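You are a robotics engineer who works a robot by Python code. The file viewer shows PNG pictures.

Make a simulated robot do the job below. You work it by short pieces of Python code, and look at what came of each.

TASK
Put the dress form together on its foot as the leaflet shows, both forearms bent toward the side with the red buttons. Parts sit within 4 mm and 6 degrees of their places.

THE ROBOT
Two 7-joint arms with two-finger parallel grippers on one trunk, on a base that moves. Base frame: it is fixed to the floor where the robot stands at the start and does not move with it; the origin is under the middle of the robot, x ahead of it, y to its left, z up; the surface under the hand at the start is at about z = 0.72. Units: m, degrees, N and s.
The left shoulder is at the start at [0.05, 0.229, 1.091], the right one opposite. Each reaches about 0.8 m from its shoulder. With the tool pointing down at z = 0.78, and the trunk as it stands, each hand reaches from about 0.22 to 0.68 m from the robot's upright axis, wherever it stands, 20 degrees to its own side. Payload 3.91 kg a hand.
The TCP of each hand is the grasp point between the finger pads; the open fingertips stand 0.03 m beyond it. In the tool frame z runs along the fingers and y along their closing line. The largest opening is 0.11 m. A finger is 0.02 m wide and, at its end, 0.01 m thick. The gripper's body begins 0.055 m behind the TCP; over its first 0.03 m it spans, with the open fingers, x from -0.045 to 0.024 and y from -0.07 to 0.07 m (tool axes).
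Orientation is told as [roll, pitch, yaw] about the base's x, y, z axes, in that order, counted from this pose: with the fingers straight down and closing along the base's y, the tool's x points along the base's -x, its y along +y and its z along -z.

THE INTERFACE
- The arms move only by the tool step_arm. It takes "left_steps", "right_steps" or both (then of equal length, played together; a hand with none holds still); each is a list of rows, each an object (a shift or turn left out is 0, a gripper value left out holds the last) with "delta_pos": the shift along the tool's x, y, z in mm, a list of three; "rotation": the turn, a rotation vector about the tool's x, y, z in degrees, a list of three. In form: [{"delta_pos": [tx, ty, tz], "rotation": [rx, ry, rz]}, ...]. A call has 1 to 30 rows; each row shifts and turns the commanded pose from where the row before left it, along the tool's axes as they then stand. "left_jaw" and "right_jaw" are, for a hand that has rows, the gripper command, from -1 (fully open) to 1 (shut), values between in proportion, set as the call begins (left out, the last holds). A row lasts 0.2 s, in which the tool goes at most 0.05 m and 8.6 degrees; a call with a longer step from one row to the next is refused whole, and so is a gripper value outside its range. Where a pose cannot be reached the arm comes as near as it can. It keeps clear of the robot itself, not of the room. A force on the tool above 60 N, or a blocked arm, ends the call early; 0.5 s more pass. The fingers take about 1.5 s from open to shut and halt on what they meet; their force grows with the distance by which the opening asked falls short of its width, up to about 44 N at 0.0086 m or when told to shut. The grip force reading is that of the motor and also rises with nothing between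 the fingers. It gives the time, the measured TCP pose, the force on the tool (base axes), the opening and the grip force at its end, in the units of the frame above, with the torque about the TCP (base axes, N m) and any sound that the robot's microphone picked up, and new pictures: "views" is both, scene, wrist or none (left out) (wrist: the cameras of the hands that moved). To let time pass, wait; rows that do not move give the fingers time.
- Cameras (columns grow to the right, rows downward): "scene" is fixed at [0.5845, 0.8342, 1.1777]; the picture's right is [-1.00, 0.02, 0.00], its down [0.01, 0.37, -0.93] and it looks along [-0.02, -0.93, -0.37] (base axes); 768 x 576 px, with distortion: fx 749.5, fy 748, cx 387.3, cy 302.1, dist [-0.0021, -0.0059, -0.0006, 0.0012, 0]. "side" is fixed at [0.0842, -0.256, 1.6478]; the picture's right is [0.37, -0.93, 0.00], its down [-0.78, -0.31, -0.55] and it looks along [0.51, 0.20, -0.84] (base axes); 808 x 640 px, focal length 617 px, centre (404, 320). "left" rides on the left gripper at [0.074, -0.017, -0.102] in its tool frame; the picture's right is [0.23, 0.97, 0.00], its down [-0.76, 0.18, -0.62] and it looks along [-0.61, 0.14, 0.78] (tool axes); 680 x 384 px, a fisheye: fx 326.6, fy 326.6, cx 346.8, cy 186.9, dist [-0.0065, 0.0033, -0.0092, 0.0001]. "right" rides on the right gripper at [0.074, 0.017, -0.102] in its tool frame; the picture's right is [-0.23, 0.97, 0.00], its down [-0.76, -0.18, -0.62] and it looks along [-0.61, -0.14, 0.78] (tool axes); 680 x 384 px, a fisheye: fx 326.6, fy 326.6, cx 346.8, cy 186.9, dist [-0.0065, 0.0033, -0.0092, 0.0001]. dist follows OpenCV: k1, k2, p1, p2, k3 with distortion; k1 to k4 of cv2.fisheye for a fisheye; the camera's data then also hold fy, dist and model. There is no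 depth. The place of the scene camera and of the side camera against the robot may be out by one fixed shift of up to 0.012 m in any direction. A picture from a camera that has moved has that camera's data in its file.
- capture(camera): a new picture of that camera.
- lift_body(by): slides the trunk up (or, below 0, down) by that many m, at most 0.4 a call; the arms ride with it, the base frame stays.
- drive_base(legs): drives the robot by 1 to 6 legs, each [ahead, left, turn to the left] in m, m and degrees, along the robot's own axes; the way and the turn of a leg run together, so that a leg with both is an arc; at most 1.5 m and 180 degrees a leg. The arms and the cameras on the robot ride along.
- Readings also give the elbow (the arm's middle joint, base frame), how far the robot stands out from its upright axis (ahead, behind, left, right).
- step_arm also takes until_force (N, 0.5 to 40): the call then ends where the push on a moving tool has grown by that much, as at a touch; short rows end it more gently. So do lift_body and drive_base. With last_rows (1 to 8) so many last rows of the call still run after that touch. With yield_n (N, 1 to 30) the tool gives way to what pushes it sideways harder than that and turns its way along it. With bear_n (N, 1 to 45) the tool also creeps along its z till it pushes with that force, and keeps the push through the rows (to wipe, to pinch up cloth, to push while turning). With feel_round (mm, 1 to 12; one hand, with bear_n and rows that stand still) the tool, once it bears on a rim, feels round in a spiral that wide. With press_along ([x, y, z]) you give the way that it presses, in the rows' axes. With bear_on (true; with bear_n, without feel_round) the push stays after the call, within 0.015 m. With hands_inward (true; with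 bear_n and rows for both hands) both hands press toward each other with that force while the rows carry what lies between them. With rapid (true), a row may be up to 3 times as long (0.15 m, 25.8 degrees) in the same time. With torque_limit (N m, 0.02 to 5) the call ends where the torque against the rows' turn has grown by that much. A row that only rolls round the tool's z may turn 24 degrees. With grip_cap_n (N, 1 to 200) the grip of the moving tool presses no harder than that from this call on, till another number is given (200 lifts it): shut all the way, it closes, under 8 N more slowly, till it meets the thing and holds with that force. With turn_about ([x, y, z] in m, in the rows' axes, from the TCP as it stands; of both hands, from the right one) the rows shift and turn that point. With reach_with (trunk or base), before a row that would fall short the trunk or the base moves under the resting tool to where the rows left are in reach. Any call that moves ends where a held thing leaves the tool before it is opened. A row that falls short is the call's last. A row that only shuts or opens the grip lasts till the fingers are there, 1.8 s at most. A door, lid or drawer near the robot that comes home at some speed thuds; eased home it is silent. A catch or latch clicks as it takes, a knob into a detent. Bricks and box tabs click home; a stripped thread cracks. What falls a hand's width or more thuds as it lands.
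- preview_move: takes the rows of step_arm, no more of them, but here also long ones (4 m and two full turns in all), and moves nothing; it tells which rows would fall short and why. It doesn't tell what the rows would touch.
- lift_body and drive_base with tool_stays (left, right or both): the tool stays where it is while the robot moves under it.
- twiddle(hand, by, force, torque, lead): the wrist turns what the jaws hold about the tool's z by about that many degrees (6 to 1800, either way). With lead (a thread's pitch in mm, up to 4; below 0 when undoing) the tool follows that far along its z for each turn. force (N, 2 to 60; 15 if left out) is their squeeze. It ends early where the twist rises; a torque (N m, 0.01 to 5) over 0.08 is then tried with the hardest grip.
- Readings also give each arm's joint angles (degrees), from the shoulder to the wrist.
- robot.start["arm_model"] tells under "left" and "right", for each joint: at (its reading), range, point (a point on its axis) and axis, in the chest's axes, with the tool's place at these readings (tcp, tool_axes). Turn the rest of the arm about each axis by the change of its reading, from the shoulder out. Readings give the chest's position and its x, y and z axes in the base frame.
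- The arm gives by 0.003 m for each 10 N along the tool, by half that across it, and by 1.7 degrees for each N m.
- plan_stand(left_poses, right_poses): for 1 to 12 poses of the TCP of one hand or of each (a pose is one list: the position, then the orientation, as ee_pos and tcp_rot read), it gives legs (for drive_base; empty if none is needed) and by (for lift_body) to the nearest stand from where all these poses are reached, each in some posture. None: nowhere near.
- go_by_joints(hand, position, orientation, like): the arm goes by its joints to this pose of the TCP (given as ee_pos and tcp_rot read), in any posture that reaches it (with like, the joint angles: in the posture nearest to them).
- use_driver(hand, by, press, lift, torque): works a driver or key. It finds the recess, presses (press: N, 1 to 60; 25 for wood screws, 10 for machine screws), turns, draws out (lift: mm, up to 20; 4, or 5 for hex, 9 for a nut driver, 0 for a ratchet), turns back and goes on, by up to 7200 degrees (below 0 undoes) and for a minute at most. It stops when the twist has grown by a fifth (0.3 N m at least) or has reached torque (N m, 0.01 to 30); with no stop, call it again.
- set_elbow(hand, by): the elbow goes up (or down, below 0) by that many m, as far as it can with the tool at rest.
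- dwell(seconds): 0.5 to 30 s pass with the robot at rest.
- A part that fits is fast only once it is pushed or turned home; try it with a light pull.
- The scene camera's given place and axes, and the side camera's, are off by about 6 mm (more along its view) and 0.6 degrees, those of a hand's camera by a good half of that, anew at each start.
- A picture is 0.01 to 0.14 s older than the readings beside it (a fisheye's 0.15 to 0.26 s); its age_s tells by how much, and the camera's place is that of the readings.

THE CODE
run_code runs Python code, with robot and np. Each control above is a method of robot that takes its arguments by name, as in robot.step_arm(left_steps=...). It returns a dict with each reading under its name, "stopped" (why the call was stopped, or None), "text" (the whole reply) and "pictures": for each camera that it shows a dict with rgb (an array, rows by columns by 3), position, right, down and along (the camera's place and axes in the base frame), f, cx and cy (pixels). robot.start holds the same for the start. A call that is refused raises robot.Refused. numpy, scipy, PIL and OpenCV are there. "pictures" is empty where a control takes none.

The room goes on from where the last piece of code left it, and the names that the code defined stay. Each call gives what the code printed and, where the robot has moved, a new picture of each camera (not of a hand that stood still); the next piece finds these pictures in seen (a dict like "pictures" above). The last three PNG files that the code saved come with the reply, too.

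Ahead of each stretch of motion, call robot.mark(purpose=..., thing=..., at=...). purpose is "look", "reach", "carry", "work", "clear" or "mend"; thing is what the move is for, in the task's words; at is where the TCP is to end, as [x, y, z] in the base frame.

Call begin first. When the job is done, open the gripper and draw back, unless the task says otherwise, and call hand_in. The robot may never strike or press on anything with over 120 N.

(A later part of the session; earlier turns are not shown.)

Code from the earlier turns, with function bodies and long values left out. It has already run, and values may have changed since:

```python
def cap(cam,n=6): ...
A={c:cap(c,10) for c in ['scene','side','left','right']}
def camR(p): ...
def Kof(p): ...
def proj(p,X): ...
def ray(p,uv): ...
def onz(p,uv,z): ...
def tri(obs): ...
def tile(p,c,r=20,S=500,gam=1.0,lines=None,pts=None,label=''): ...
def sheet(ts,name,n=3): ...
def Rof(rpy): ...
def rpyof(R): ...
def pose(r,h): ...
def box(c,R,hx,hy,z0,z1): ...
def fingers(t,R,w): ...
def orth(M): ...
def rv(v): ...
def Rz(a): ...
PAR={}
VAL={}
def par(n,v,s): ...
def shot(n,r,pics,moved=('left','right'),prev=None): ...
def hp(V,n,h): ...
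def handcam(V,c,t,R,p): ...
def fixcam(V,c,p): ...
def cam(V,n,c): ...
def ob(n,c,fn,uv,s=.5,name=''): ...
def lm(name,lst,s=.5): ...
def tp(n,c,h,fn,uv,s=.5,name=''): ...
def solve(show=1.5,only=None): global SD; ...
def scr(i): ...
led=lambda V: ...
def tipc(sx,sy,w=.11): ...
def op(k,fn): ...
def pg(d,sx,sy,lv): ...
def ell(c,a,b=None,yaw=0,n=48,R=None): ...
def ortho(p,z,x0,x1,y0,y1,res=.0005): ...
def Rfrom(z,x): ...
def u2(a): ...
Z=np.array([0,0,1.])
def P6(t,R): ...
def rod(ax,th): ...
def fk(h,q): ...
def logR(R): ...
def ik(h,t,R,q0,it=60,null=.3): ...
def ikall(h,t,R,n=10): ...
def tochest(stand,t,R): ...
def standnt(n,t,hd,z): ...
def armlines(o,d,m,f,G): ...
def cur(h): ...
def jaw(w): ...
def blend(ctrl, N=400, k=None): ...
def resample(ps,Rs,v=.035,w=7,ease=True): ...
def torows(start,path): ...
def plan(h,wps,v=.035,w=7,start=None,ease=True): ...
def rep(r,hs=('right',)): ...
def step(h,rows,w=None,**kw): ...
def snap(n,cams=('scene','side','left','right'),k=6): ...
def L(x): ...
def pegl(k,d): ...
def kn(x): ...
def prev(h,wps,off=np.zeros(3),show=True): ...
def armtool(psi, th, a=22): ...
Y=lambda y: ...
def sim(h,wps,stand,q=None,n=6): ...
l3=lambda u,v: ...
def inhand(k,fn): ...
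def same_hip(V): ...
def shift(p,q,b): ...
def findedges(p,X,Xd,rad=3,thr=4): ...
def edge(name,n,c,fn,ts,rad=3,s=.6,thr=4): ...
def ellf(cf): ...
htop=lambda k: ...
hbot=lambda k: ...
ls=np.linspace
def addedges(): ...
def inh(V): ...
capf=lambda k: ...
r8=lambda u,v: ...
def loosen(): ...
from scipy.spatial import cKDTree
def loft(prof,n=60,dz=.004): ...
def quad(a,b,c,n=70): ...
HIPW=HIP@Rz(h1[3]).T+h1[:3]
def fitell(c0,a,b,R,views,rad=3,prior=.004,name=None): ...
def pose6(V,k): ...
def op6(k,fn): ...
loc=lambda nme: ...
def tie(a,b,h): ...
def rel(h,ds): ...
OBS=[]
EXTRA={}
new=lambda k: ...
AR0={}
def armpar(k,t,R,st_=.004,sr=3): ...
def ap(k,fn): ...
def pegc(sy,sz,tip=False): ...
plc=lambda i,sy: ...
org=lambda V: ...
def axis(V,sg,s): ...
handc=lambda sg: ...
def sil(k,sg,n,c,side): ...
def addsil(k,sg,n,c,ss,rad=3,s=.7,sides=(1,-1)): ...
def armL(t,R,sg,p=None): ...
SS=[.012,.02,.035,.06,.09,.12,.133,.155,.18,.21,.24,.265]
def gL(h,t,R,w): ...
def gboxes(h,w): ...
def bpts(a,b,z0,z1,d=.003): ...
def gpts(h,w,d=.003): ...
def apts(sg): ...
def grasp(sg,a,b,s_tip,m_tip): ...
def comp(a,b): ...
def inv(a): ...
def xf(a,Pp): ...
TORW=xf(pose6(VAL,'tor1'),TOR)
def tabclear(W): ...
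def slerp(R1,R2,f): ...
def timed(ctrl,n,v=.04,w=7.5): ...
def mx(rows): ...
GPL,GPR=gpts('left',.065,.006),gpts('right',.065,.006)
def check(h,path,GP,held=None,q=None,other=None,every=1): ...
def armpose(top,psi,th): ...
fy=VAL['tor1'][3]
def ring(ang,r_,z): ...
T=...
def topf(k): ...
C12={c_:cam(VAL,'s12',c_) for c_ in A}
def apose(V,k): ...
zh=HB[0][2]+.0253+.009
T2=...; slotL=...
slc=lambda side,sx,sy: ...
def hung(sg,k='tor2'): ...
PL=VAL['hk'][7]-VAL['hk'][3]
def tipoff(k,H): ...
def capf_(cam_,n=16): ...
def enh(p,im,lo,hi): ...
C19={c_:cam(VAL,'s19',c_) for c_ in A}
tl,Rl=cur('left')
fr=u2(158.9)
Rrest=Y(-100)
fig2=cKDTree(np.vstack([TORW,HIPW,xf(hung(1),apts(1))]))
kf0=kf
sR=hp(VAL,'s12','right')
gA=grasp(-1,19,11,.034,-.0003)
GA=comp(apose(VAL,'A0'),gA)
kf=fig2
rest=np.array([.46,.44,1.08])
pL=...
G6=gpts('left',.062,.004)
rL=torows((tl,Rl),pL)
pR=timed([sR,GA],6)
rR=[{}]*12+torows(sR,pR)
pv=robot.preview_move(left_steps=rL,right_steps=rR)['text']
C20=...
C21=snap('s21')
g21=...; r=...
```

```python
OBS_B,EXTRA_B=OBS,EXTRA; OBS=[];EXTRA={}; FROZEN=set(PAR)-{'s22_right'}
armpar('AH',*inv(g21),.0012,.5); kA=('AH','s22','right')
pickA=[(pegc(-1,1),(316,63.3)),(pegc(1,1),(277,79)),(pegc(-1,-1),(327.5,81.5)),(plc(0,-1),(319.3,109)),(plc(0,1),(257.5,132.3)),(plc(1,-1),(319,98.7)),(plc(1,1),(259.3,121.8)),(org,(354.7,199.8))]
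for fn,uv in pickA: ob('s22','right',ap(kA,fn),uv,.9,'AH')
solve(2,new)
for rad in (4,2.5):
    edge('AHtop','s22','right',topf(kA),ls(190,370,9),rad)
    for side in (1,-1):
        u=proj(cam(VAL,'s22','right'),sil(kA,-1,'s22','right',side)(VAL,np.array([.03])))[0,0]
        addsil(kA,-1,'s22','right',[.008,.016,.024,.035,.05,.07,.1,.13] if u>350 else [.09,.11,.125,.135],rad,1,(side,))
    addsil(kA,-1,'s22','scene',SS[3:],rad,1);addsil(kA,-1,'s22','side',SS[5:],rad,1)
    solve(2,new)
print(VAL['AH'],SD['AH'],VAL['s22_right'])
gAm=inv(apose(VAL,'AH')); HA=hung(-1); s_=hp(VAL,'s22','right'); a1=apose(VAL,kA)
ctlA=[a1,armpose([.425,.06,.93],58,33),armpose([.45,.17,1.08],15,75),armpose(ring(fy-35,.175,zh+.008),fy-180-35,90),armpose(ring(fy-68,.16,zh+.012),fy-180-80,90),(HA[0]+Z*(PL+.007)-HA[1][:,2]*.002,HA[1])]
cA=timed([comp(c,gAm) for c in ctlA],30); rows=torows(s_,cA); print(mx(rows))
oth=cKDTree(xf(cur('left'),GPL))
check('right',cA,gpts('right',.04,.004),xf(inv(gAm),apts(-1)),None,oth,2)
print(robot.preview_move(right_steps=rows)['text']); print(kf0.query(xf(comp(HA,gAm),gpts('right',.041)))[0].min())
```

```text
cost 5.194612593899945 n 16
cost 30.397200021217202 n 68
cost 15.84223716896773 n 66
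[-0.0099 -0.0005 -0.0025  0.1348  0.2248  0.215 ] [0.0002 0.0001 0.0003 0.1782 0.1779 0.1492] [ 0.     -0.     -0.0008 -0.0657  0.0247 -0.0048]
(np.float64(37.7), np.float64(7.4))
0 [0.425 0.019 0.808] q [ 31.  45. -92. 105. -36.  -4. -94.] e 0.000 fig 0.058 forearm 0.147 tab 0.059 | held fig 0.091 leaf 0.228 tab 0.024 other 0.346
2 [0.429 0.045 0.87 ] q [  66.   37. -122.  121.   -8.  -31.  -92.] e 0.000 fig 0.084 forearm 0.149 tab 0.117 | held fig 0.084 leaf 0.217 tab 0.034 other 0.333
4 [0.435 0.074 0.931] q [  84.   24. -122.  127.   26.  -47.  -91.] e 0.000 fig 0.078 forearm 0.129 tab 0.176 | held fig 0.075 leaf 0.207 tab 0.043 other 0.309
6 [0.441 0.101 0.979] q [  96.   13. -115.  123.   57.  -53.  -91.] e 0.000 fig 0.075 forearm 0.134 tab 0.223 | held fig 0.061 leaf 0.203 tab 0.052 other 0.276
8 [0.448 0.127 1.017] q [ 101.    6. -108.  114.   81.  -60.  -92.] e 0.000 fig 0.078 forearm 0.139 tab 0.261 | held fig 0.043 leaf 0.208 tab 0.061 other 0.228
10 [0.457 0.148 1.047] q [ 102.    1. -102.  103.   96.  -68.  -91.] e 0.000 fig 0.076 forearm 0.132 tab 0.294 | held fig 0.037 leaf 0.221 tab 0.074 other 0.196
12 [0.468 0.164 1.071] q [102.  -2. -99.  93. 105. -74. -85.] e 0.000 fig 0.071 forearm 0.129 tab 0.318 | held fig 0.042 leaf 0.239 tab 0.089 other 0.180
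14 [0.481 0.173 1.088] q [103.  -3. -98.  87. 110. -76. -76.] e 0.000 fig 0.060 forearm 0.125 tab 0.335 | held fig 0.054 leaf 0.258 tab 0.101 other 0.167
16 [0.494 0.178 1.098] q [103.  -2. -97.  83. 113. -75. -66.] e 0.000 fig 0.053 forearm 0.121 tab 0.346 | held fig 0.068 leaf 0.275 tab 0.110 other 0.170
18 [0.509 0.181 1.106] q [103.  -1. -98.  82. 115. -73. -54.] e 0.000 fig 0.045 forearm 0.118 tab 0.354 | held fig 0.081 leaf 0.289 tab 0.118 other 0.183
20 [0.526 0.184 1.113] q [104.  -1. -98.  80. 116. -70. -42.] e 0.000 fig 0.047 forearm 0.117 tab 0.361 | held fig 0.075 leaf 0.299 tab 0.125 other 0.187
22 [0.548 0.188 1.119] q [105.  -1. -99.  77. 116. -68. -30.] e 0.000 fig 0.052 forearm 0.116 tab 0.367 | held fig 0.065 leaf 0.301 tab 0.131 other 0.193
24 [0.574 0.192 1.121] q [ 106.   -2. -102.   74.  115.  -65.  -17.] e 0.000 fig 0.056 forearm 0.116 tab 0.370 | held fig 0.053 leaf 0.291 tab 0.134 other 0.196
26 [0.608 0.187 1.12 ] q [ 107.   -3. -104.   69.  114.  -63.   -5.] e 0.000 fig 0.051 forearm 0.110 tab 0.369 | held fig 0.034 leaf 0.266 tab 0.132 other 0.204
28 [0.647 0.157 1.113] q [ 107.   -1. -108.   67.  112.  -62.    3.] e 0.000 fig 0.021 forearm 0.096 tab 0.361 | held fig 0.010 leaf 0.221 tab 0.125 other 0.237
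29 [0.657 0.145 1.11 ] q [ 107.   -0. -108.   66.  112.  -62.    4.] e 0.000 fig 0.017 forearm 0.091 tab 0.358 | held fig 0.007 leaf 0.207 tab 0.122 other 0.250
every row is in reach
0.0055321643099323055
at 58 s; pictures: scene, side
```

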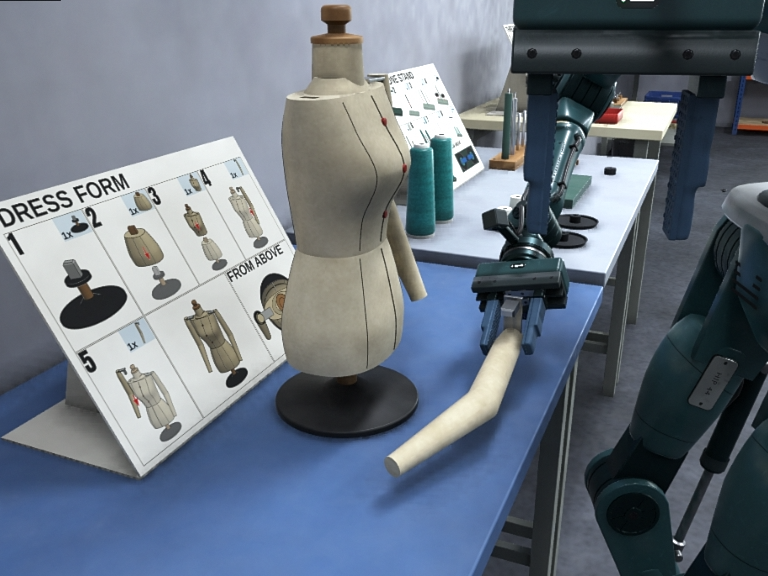

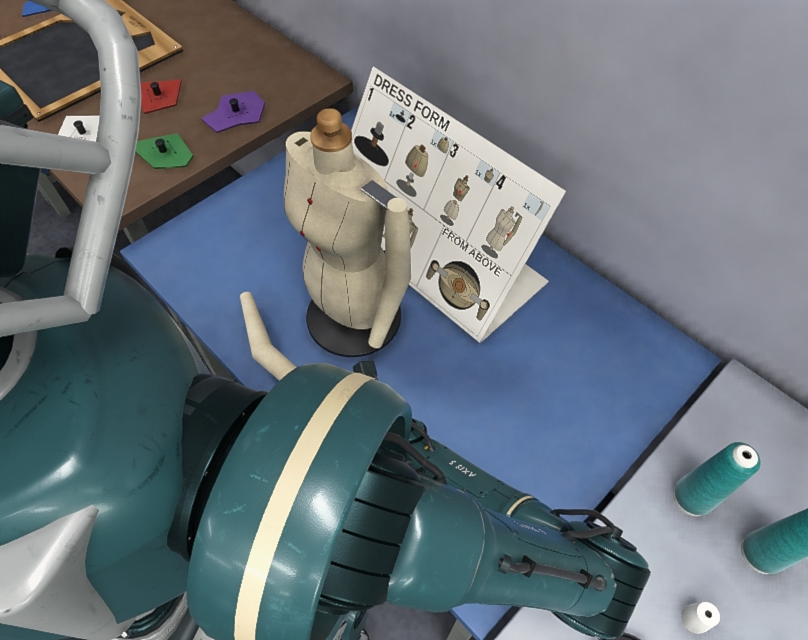

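```python
ctlA[1]=armpose([.425,.06,.935],62,33); ctlA[2]=armpose([.447,.17,1.085],22,77)
cA=timed([comp(c,gAm) for c in ctlA],30); rows=torows(s_,cA); print(mx(rows))
HP=xf(inv(gAm),apts(-1)); print([round(float(kf.query(xf(p,HP))[0].min()),3) for p in cA])
pv=robot.preview_move(right_steps=rows)['text']; print(pv)
if pv.startswith('every'):
    r=step('right',rows)
    C23=snap('s23',k=10); loosen(); kA=('AH','s23','right'); tipoff(kA,HA)
    sheet([T2(C23['right'],(310,105),105,kA,-1,tk='tor2'),tile(C23['right'],(298,70),45,750,.7),T2(C23['scene'],(305,75),45,kA,-1,.7,tk='tor2'),T2(C23['side'],(290,160),80,kA,-1,tk='tor2')],'a.png',2)
```

```text
(np.float64(40.4), np.float64(7.6))
[0.092, 0.091, 0.09, 0.088, 0.085, 0.08, 0.073, 0.063, 0.056, 0.051, 0.048, 0.049, 0.052, 0.056, 0.061, 0.067, 0.072, 0.078, 0.084, 0.081, 0.076, 0.071, 0.066, 0.06, 0.054, 0.046, 0.034, 0.017, 0.01, 0.007]
every row is in reach
t 64.3 stopped None chest [0.1219, 0.0476, 1.2454]
right [0.6573, 0.1426, 1.1096] [0.6, -18.7, 57.9] F [0.0, -0.3, -0.3] T [0.02, -0.03, 0.02] w 0.0396 43.7 q [103.8, 0.9, -103.5, 66.4, 106.8, -65.0, 5.3]
["right joints allow a turn about the tool's z of: [190.0, -170.0]", 'stops so far: 1']
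tip offset [-0.0319  0.001  -0.0002] [ 0.2977 -0.0947 -0.411 ]
at 64 s; pictures: scene, right, side, a.png
```

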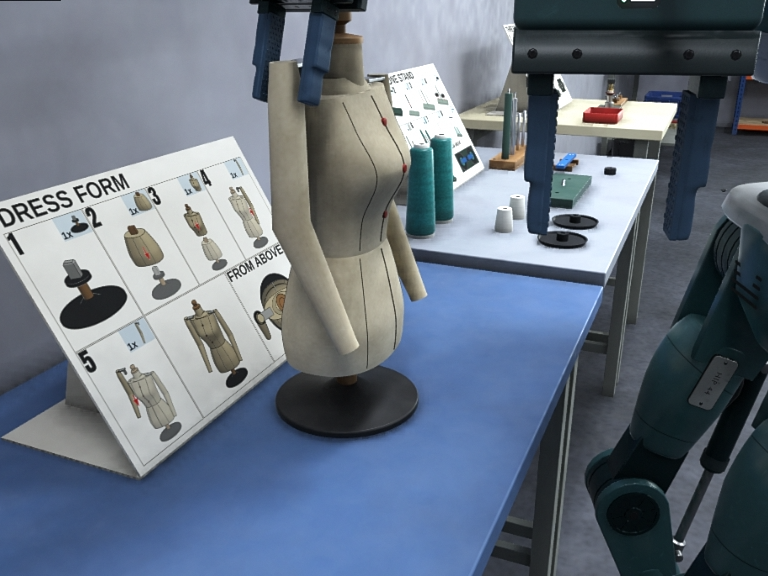

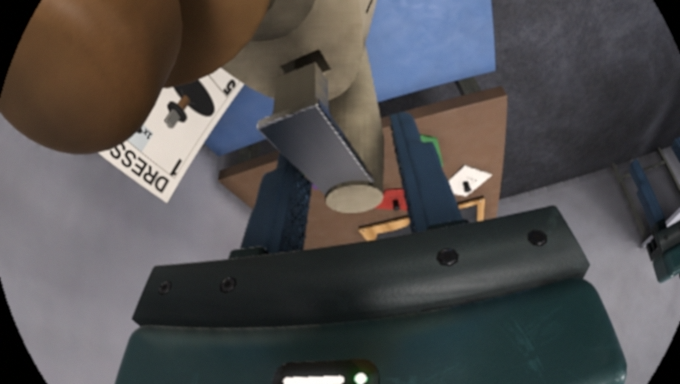

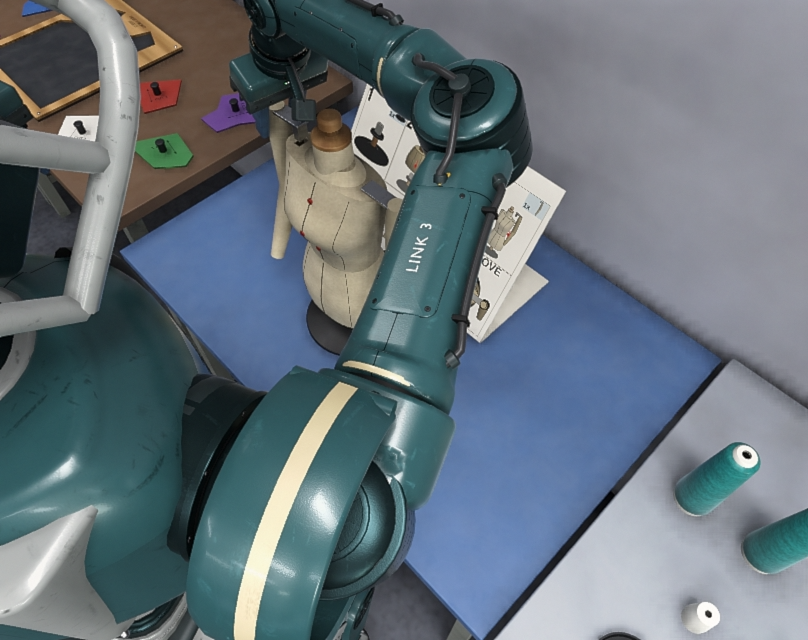

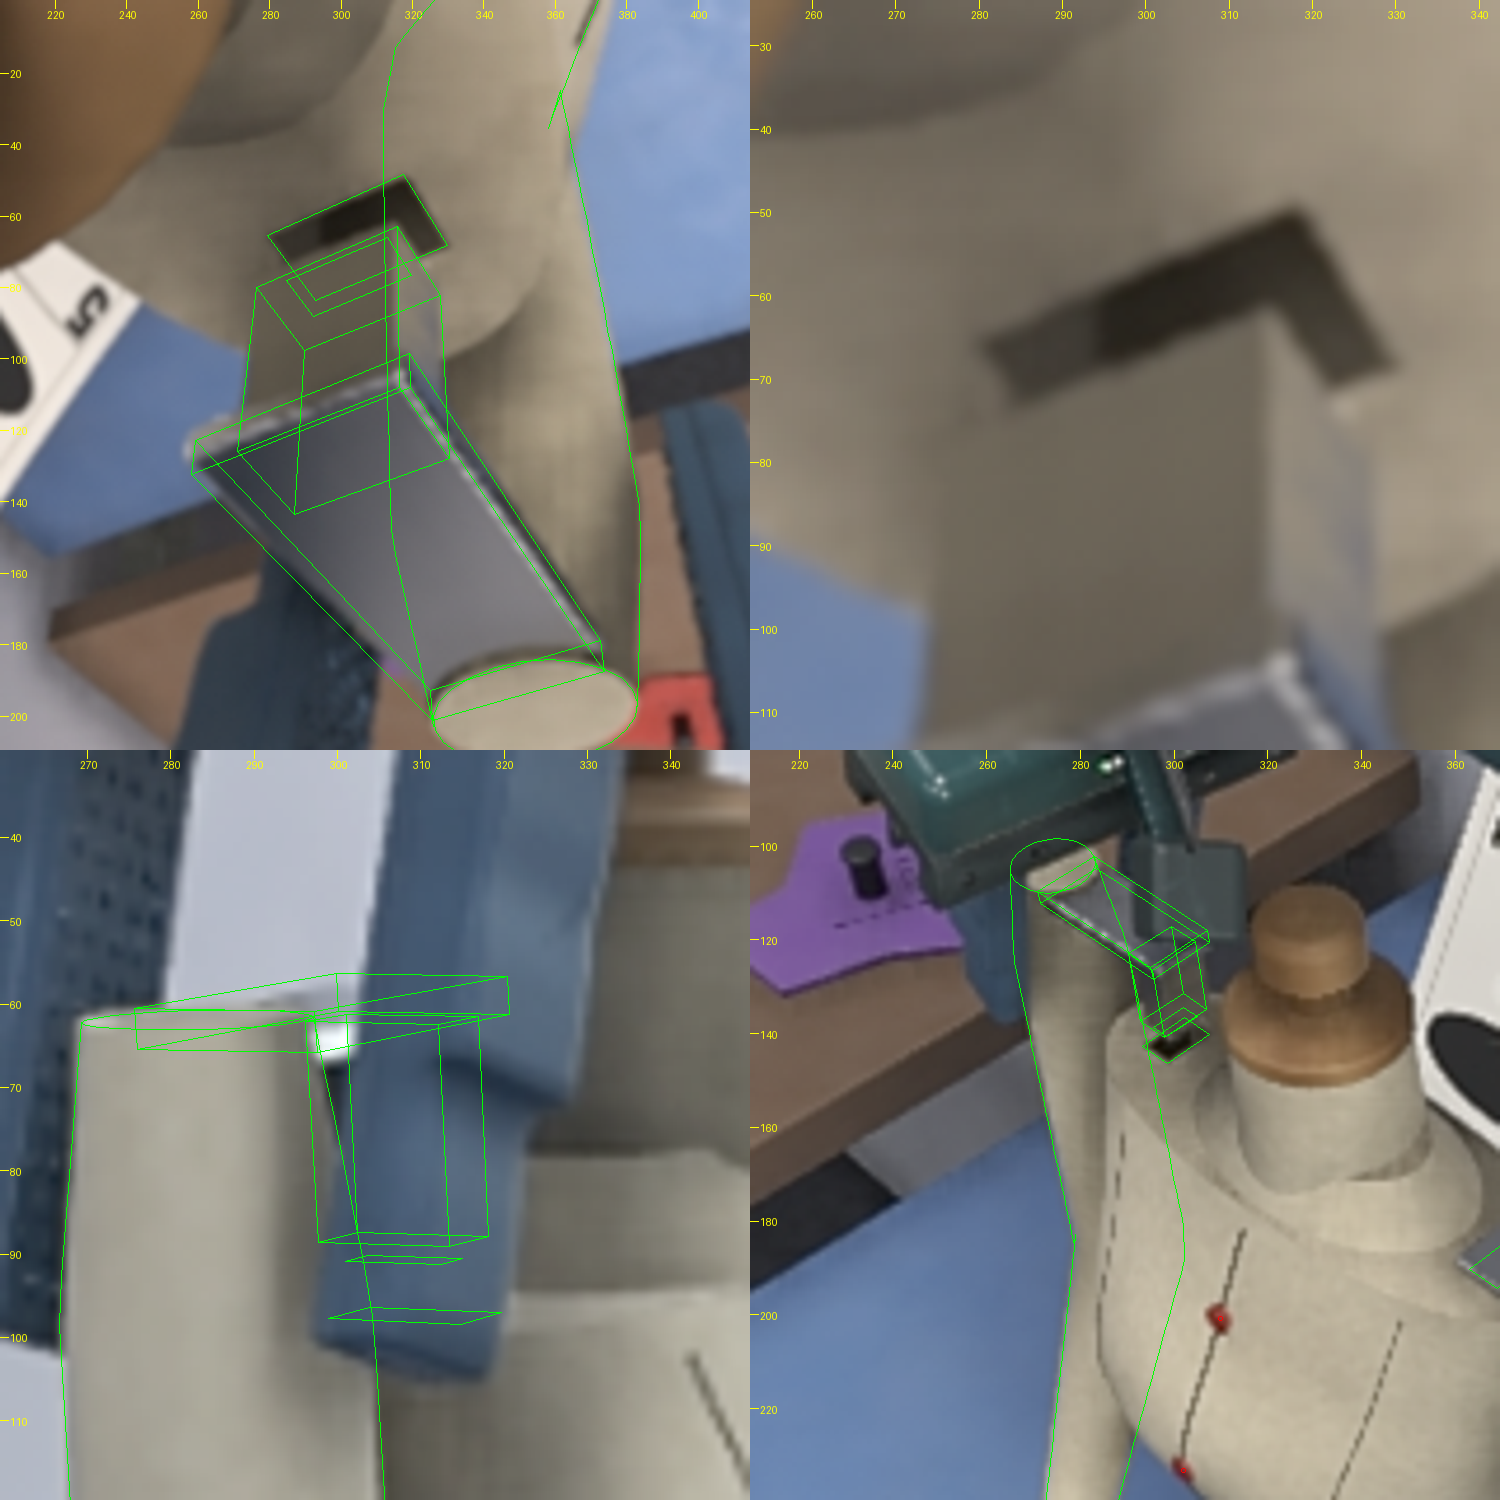

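```python
im=capf_('right',12); E=enh(C23['right'],im,15,130); ims=capf_('side',12)
sheet([tile(E,(295,92),48,800),tile(E,(350,190),42,800),tile(enh(C23['side'],ims,10,170),(290,122),28,800),T2(C23['scene'],(315,205),155,kA,-1,.8,800,'tor2')],'a.png',2)
print(shift(C12['side'],C20['side'],(291,133,310,149)),shift(C12['side'],C23['side'],(302,193,316,208)),shift(C12['scene'],C20['scene'],(275,85,360,190)))
```

```text
(array([ 0.1592, -0.039 ]), 0.9962466174355019) (array([-0.1401, -0.0873]), 0.9870240317837123) (array([-0.0854, -0.0156]), 0.9948361081004262)
at 64 s; pictures: a.png
```

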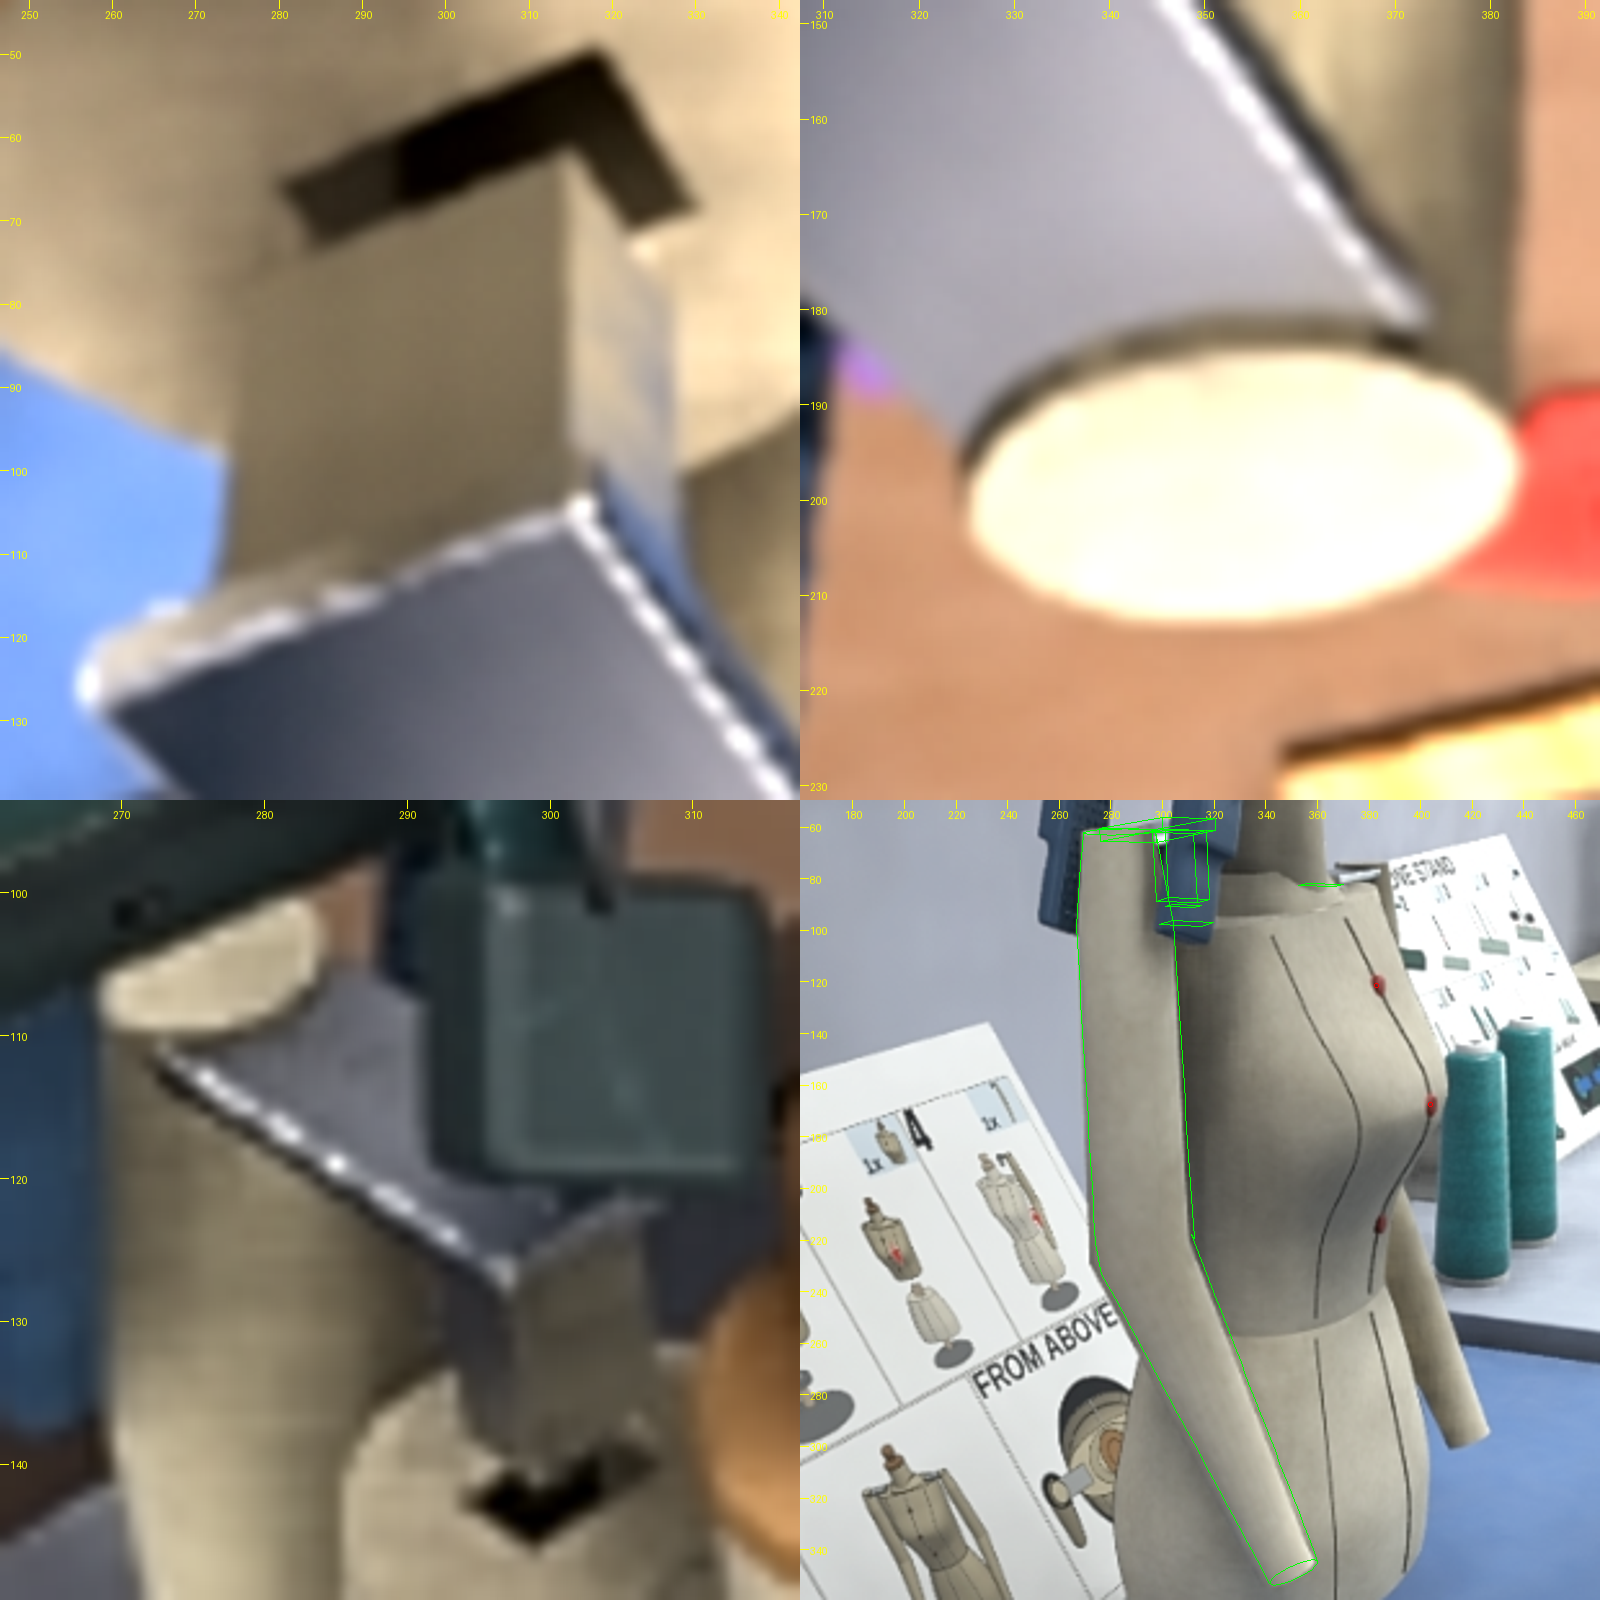

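```python
tH,RH=apose(VAL,'AH'); AR0['AH2']=RH; par('AH2',list(tH)+[0,.6,0],[.0005]*3+[.25,1,.25]); kA=('AH2','s23','right')
par('tor3',VAL['tor2'],[.0002,.0002,.0001,.15,.05,.05])
PAR['s23_right']=(PAR['s23_right'][0],np.array([.0015]*3+[.25]*3))
for fn,uv in [(pegc(-1,1),(314.9,61)),(plc(0,-1),(318.3,106.3)),(plc(0,1),(256.3,129.5)),(plc(1,1),(258,119.2)),(org,(354.2,198.6))]: ob('s23','right',ap(kA,fn),uv,.9,'AH2')
for sx,sy,uv in [(1,-1,(318.4,48.6)),(-1,-1,(279.5,65.5)),(1,1,(330.8,68.6))]: ob('s23','right',op6('tor3',slc(-1,sx,sy)),uv,.6,'slot')
ob('s23','side',ap(kA,plc(0,-1)),(297,126.7),.7,'pl');ob('s23','side',ap(kA,pegc(-1,-1)),(293.8,137.7),[.5,1],'peg');ob('s23','side',ap(kA,pegc(1,1)),(307.7,135.3),[.5,1],'peg')
def seg(f1,f2): return lambda V,ts:f1(V)+np.array(ts)[:,None]*(f2(V)-f1(V))
solve(2,new)
for rad in (3,2):
    edge('e1','s23','right',seg(op6('tor3',slc(-1,1,-1)),op6('tor3',slc(-1,-1,-1))),ls(.08,.92,12),rad,.3)
    edge('e2','s23','right',seg(op6('tor3',slc(-1,1,-1)),op6('tor3',slc(-1,1,1))),ls(.15,.85,6),rad,.3)
    edge('e3','s23','right',seg(ap(kA,pegc(-1,1)),ap(kA,pegc(1,1))),ls(.08,.7,10),rad,.3)
    edge('e4','s23','right',seg(ap(kA,pegc(-1,1)),ap(kA,pegc(-1,-1))),ls(.15,.42,3),rad,.3)
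    edge('AH2top','s23','right',topf(kA),ls(190,370,9),rad)
    addsil(kA,-1,'s23','scene',SS[3:],rad,.8)
    for side in (1,-1):
        u=proj(cam(VAL,'s23','side'),sil(kA,-1,'s23','side',side)(VAL,np.array([.1])))[0,0]
        addsil(kA,-1,'s23','side',SS[3:] if u<285 else SS[-3:],rad,.7,(side,))
    solve(2,new)
for k in ['AH2','s23_right','tor3']: print(k,VAL[k],SD[k])
for k in ['e1','e2','e3','e4']: print(k,(EXTRA[k](VAL)*.3).round(2))
HA=hung(-1,'tor3'); o=tipoff(kA,HA)
```

```text
cost 25.952510819295284 n 88
cost 68.32956103786246 n 158
cost 57.28215691955942 n 157
AH2 [-0.0091 -0.0007 -0.0025 -0.0336  0.4591 -0.1056] [0.0001 0.0001 0.0002 0.1446 0.1961 0.1654]
s23_right [ 0.0009 -0.     -0.0009  0.0895 -0.0915  0.0571] [0.0003 0.0003 0.0006 0.1912 0.1869 0.2026]
tor3 [  0.6214   0.0463   1.0789 158.7238   0.0026   0.0541] [0.0002 0.0002 0.0001 0.1311 0.0499 0.0499]
e1 [ 0.18  0.08  0.18  0.18 -0.01 -0.01  0.09 -0.01 -0.21 -0.11 -0.01 -0.21]
e2 [ 0.   0.   0.  -0.1 -0.1 -0.1]
e3 [ 0.39  0.19 -0.01 -0.01  0.19  0.09 -0.31 -0.21 -0.31 -0.21]
e4 [-0.01 -0.01  0.09]
tip offset [-0.0302  0.0014 -0.    ] [ 0.0111  0.4757 -0.4595]
at 64 s; pictures: none, as the robot has not moved
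```

```python
s_=hp(VAL,'s23','right'); gAm=inv(apose(VAL,'AH2')); tl_=np.array(pegc(0,0,True)(VAL)); Rt=rv([-.2,0,0])
tgA=comp((HA[0]+Z*(PL+.0015),HA[1]),(tl_-Rt@tl_,Rt))
rows,_=plan('right',[comp(tgA,gAm)],v=.005,start=s_,ease=False); print(rows)
r=step('right',rows)
C24=snap('s24',k=12); kA=('AH2','s24','right'); PAR['s24_right']=(PAR['s24_right'][0],np.array([.0015]*3+[.25]*3)); VAL['s24_right']=VAL['s23_right'].copy()
C24={c_:cam(VAL,'s24',c_) for c_ in A}; tipoff(kA,HA)
E=enh(C24['right'],C24['right']['rgb'].astype(float),15,130)
sheet([tile(E,(303,75),34,800),T2(E,(303,75),34,kA,-1,1,800,'tor3'),T2(C24['side'],(296,130),20,kA,-1,.7,800,'tor3'),tile(C24['side'],(296,130),20,800,.7)],'a.png',2)
```

```text
[{'delta_pos': [1.1925195854059853, 1.7487732468838695, 3.0150790674599386], 'rotation': [0.44400185234800155, 0.3836270709593469, -0.3711120226202433]}]
t 64.9 stopped None chest [0.1218, 0.0477, 1.2454]
right [0.6552, 0.1449, 1.108] [-0.2, -18.7, 58.2] F [-0.1, 0.0, -1.2] T [0.0, -0.03, 0.02] w 0.0396 43.8 q [104.0, 0.8, -103.9, 67.3, 106.1, -64.6, 6.3]
["right joints allow a turn about the tool's z of: [190.0, -180.0]", 'stops so far: 1']
tip offset [-0.0285 -0.0007 -0.0009] [-0.0952  0.2979  0.3025]
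at 65 s; pictures: scene, side, a.png
```

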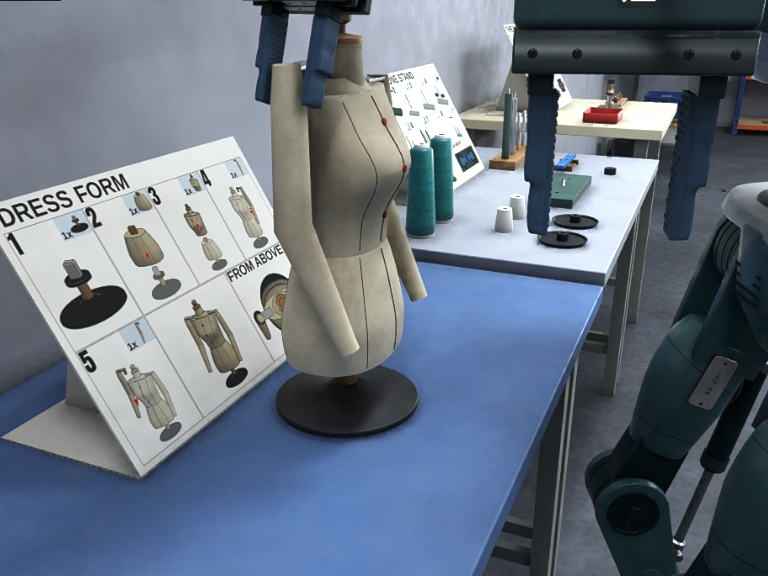

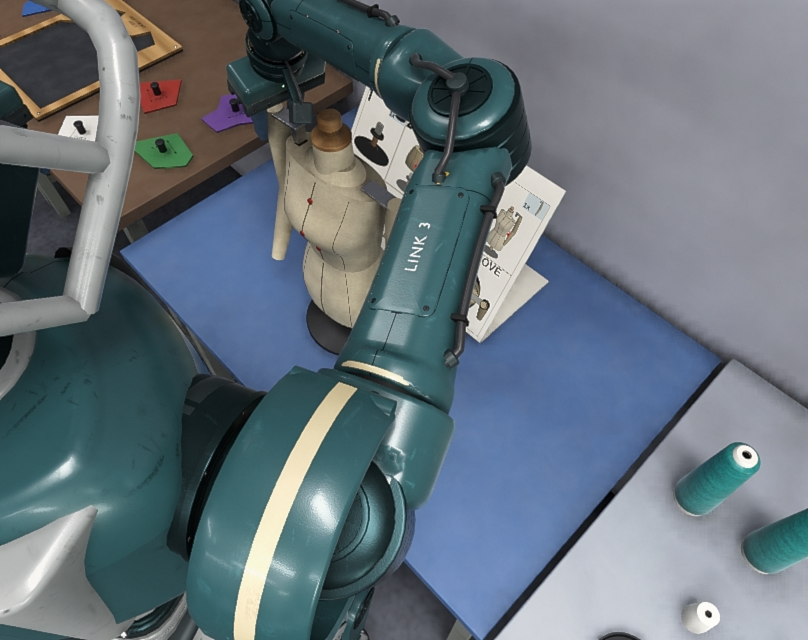

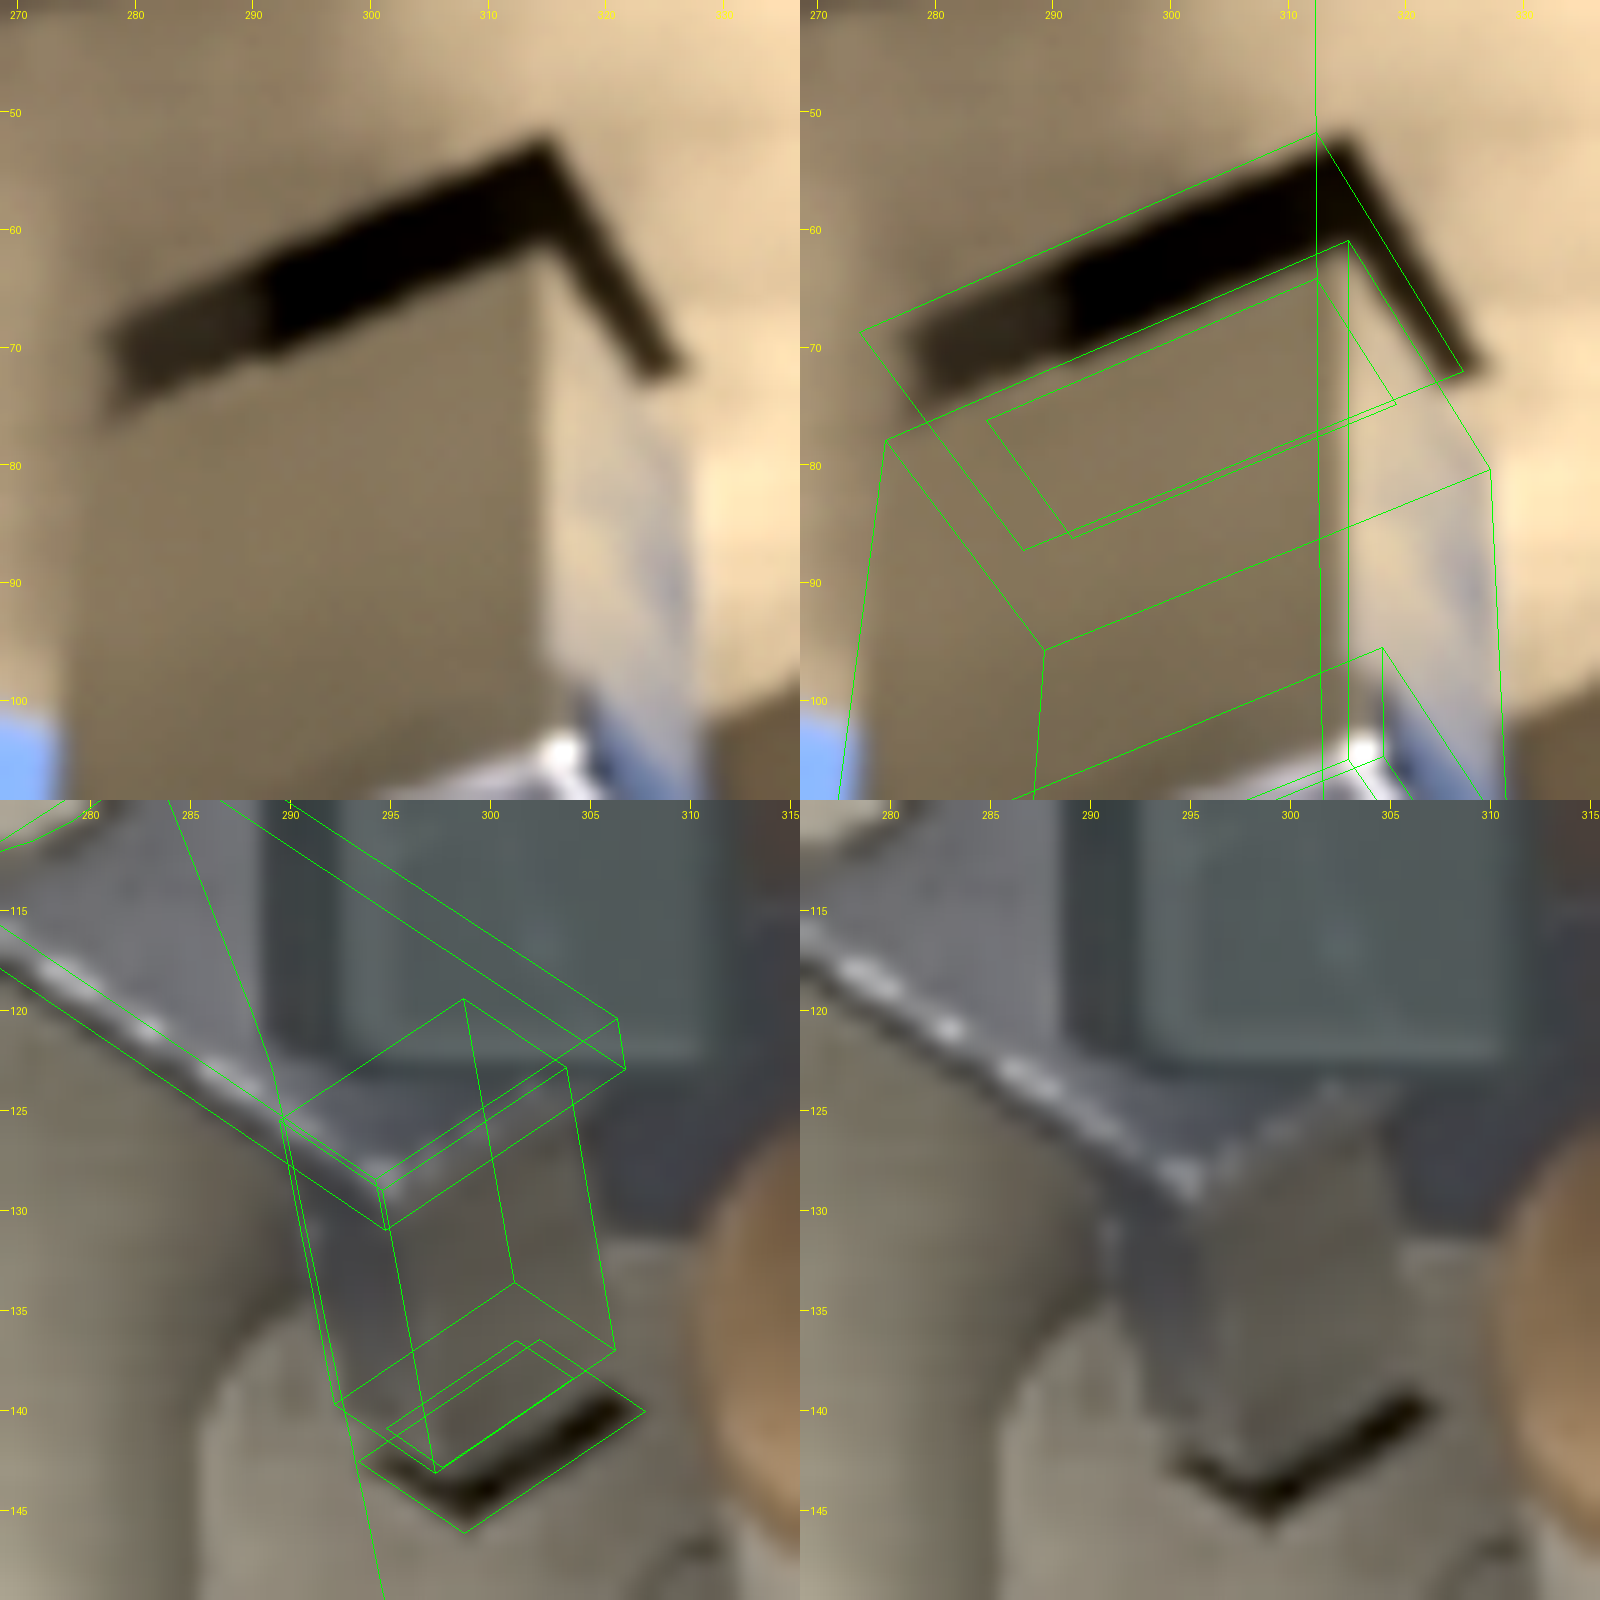

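```python
t,R=cur('right'); dn=R.T@-Z
robot.mark(purpose='work',thing='right arm of the dress form',at=L(t-Z*.0285))
r=step('right',[{'delta_pos':L(dn*1+R.T@HA[1][:,2]*.3)}]+[{'delta_pos':L(dn*.5)}]*9+[{}]*3,bear_n=5,press_along=L(dn))
C25=snap('s25',k=10); kA=('AH2','s25','right'); VAL['s25_right']=VAL['s23_right'].copy()
C25={c_:cam(VAL,'s25',c_) for c_ in A}; tipoff(kA,HA)
E=enh(C25['right'],C25['right']['rgb'].astype(float),15,130)
print(shift(C23['side'],C25['side'],(302,193,316,208)),shift(C24['right'],C25['right'],(322,175,380,215)))
sheet([tile(E,(298,95),50,800),T2(E,(298,95),50,kA,-1,1,800,'tor3'),T2(C25['side'],(296,135),30,kA,-1,.7,800,'tor3'),T2(C25['scene'],(305,90),45,kA,-1,.7,800,'tor3')],'a.png',2)
```

```text
t 67.9 stopped None chest [0.1216, 0.0478, 1.2455]
right [0.6572, 0.1457, 1.0807] [-0.3, -18.5, 58.1] F [0.2, 2.1, 2.8] T [-0.04, 0.02, -0.06] w 0.0396 43.5 q [101.3, 0.8, -105.0, 67.8, 103.8, -62.4, 7.0]
['left_mean force: [-0.05, -0.34, 0.04]', 'right_mean force: [0.3, 0.69, 1.67]', "right joints allow a turn about the tool's z of: [170.0, -180.0]", 'stops so far: 1']
tip offset [-0.0021  0.     -0.0015] [0.0458 0.1537 0.3136]
(array([0.1915, 0.0722]), 0.9828885448931058) (array([0.0786, 0.1921]), 0.9933875948620166)
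at 68 s; pictures: scene, right, side, a.png
```

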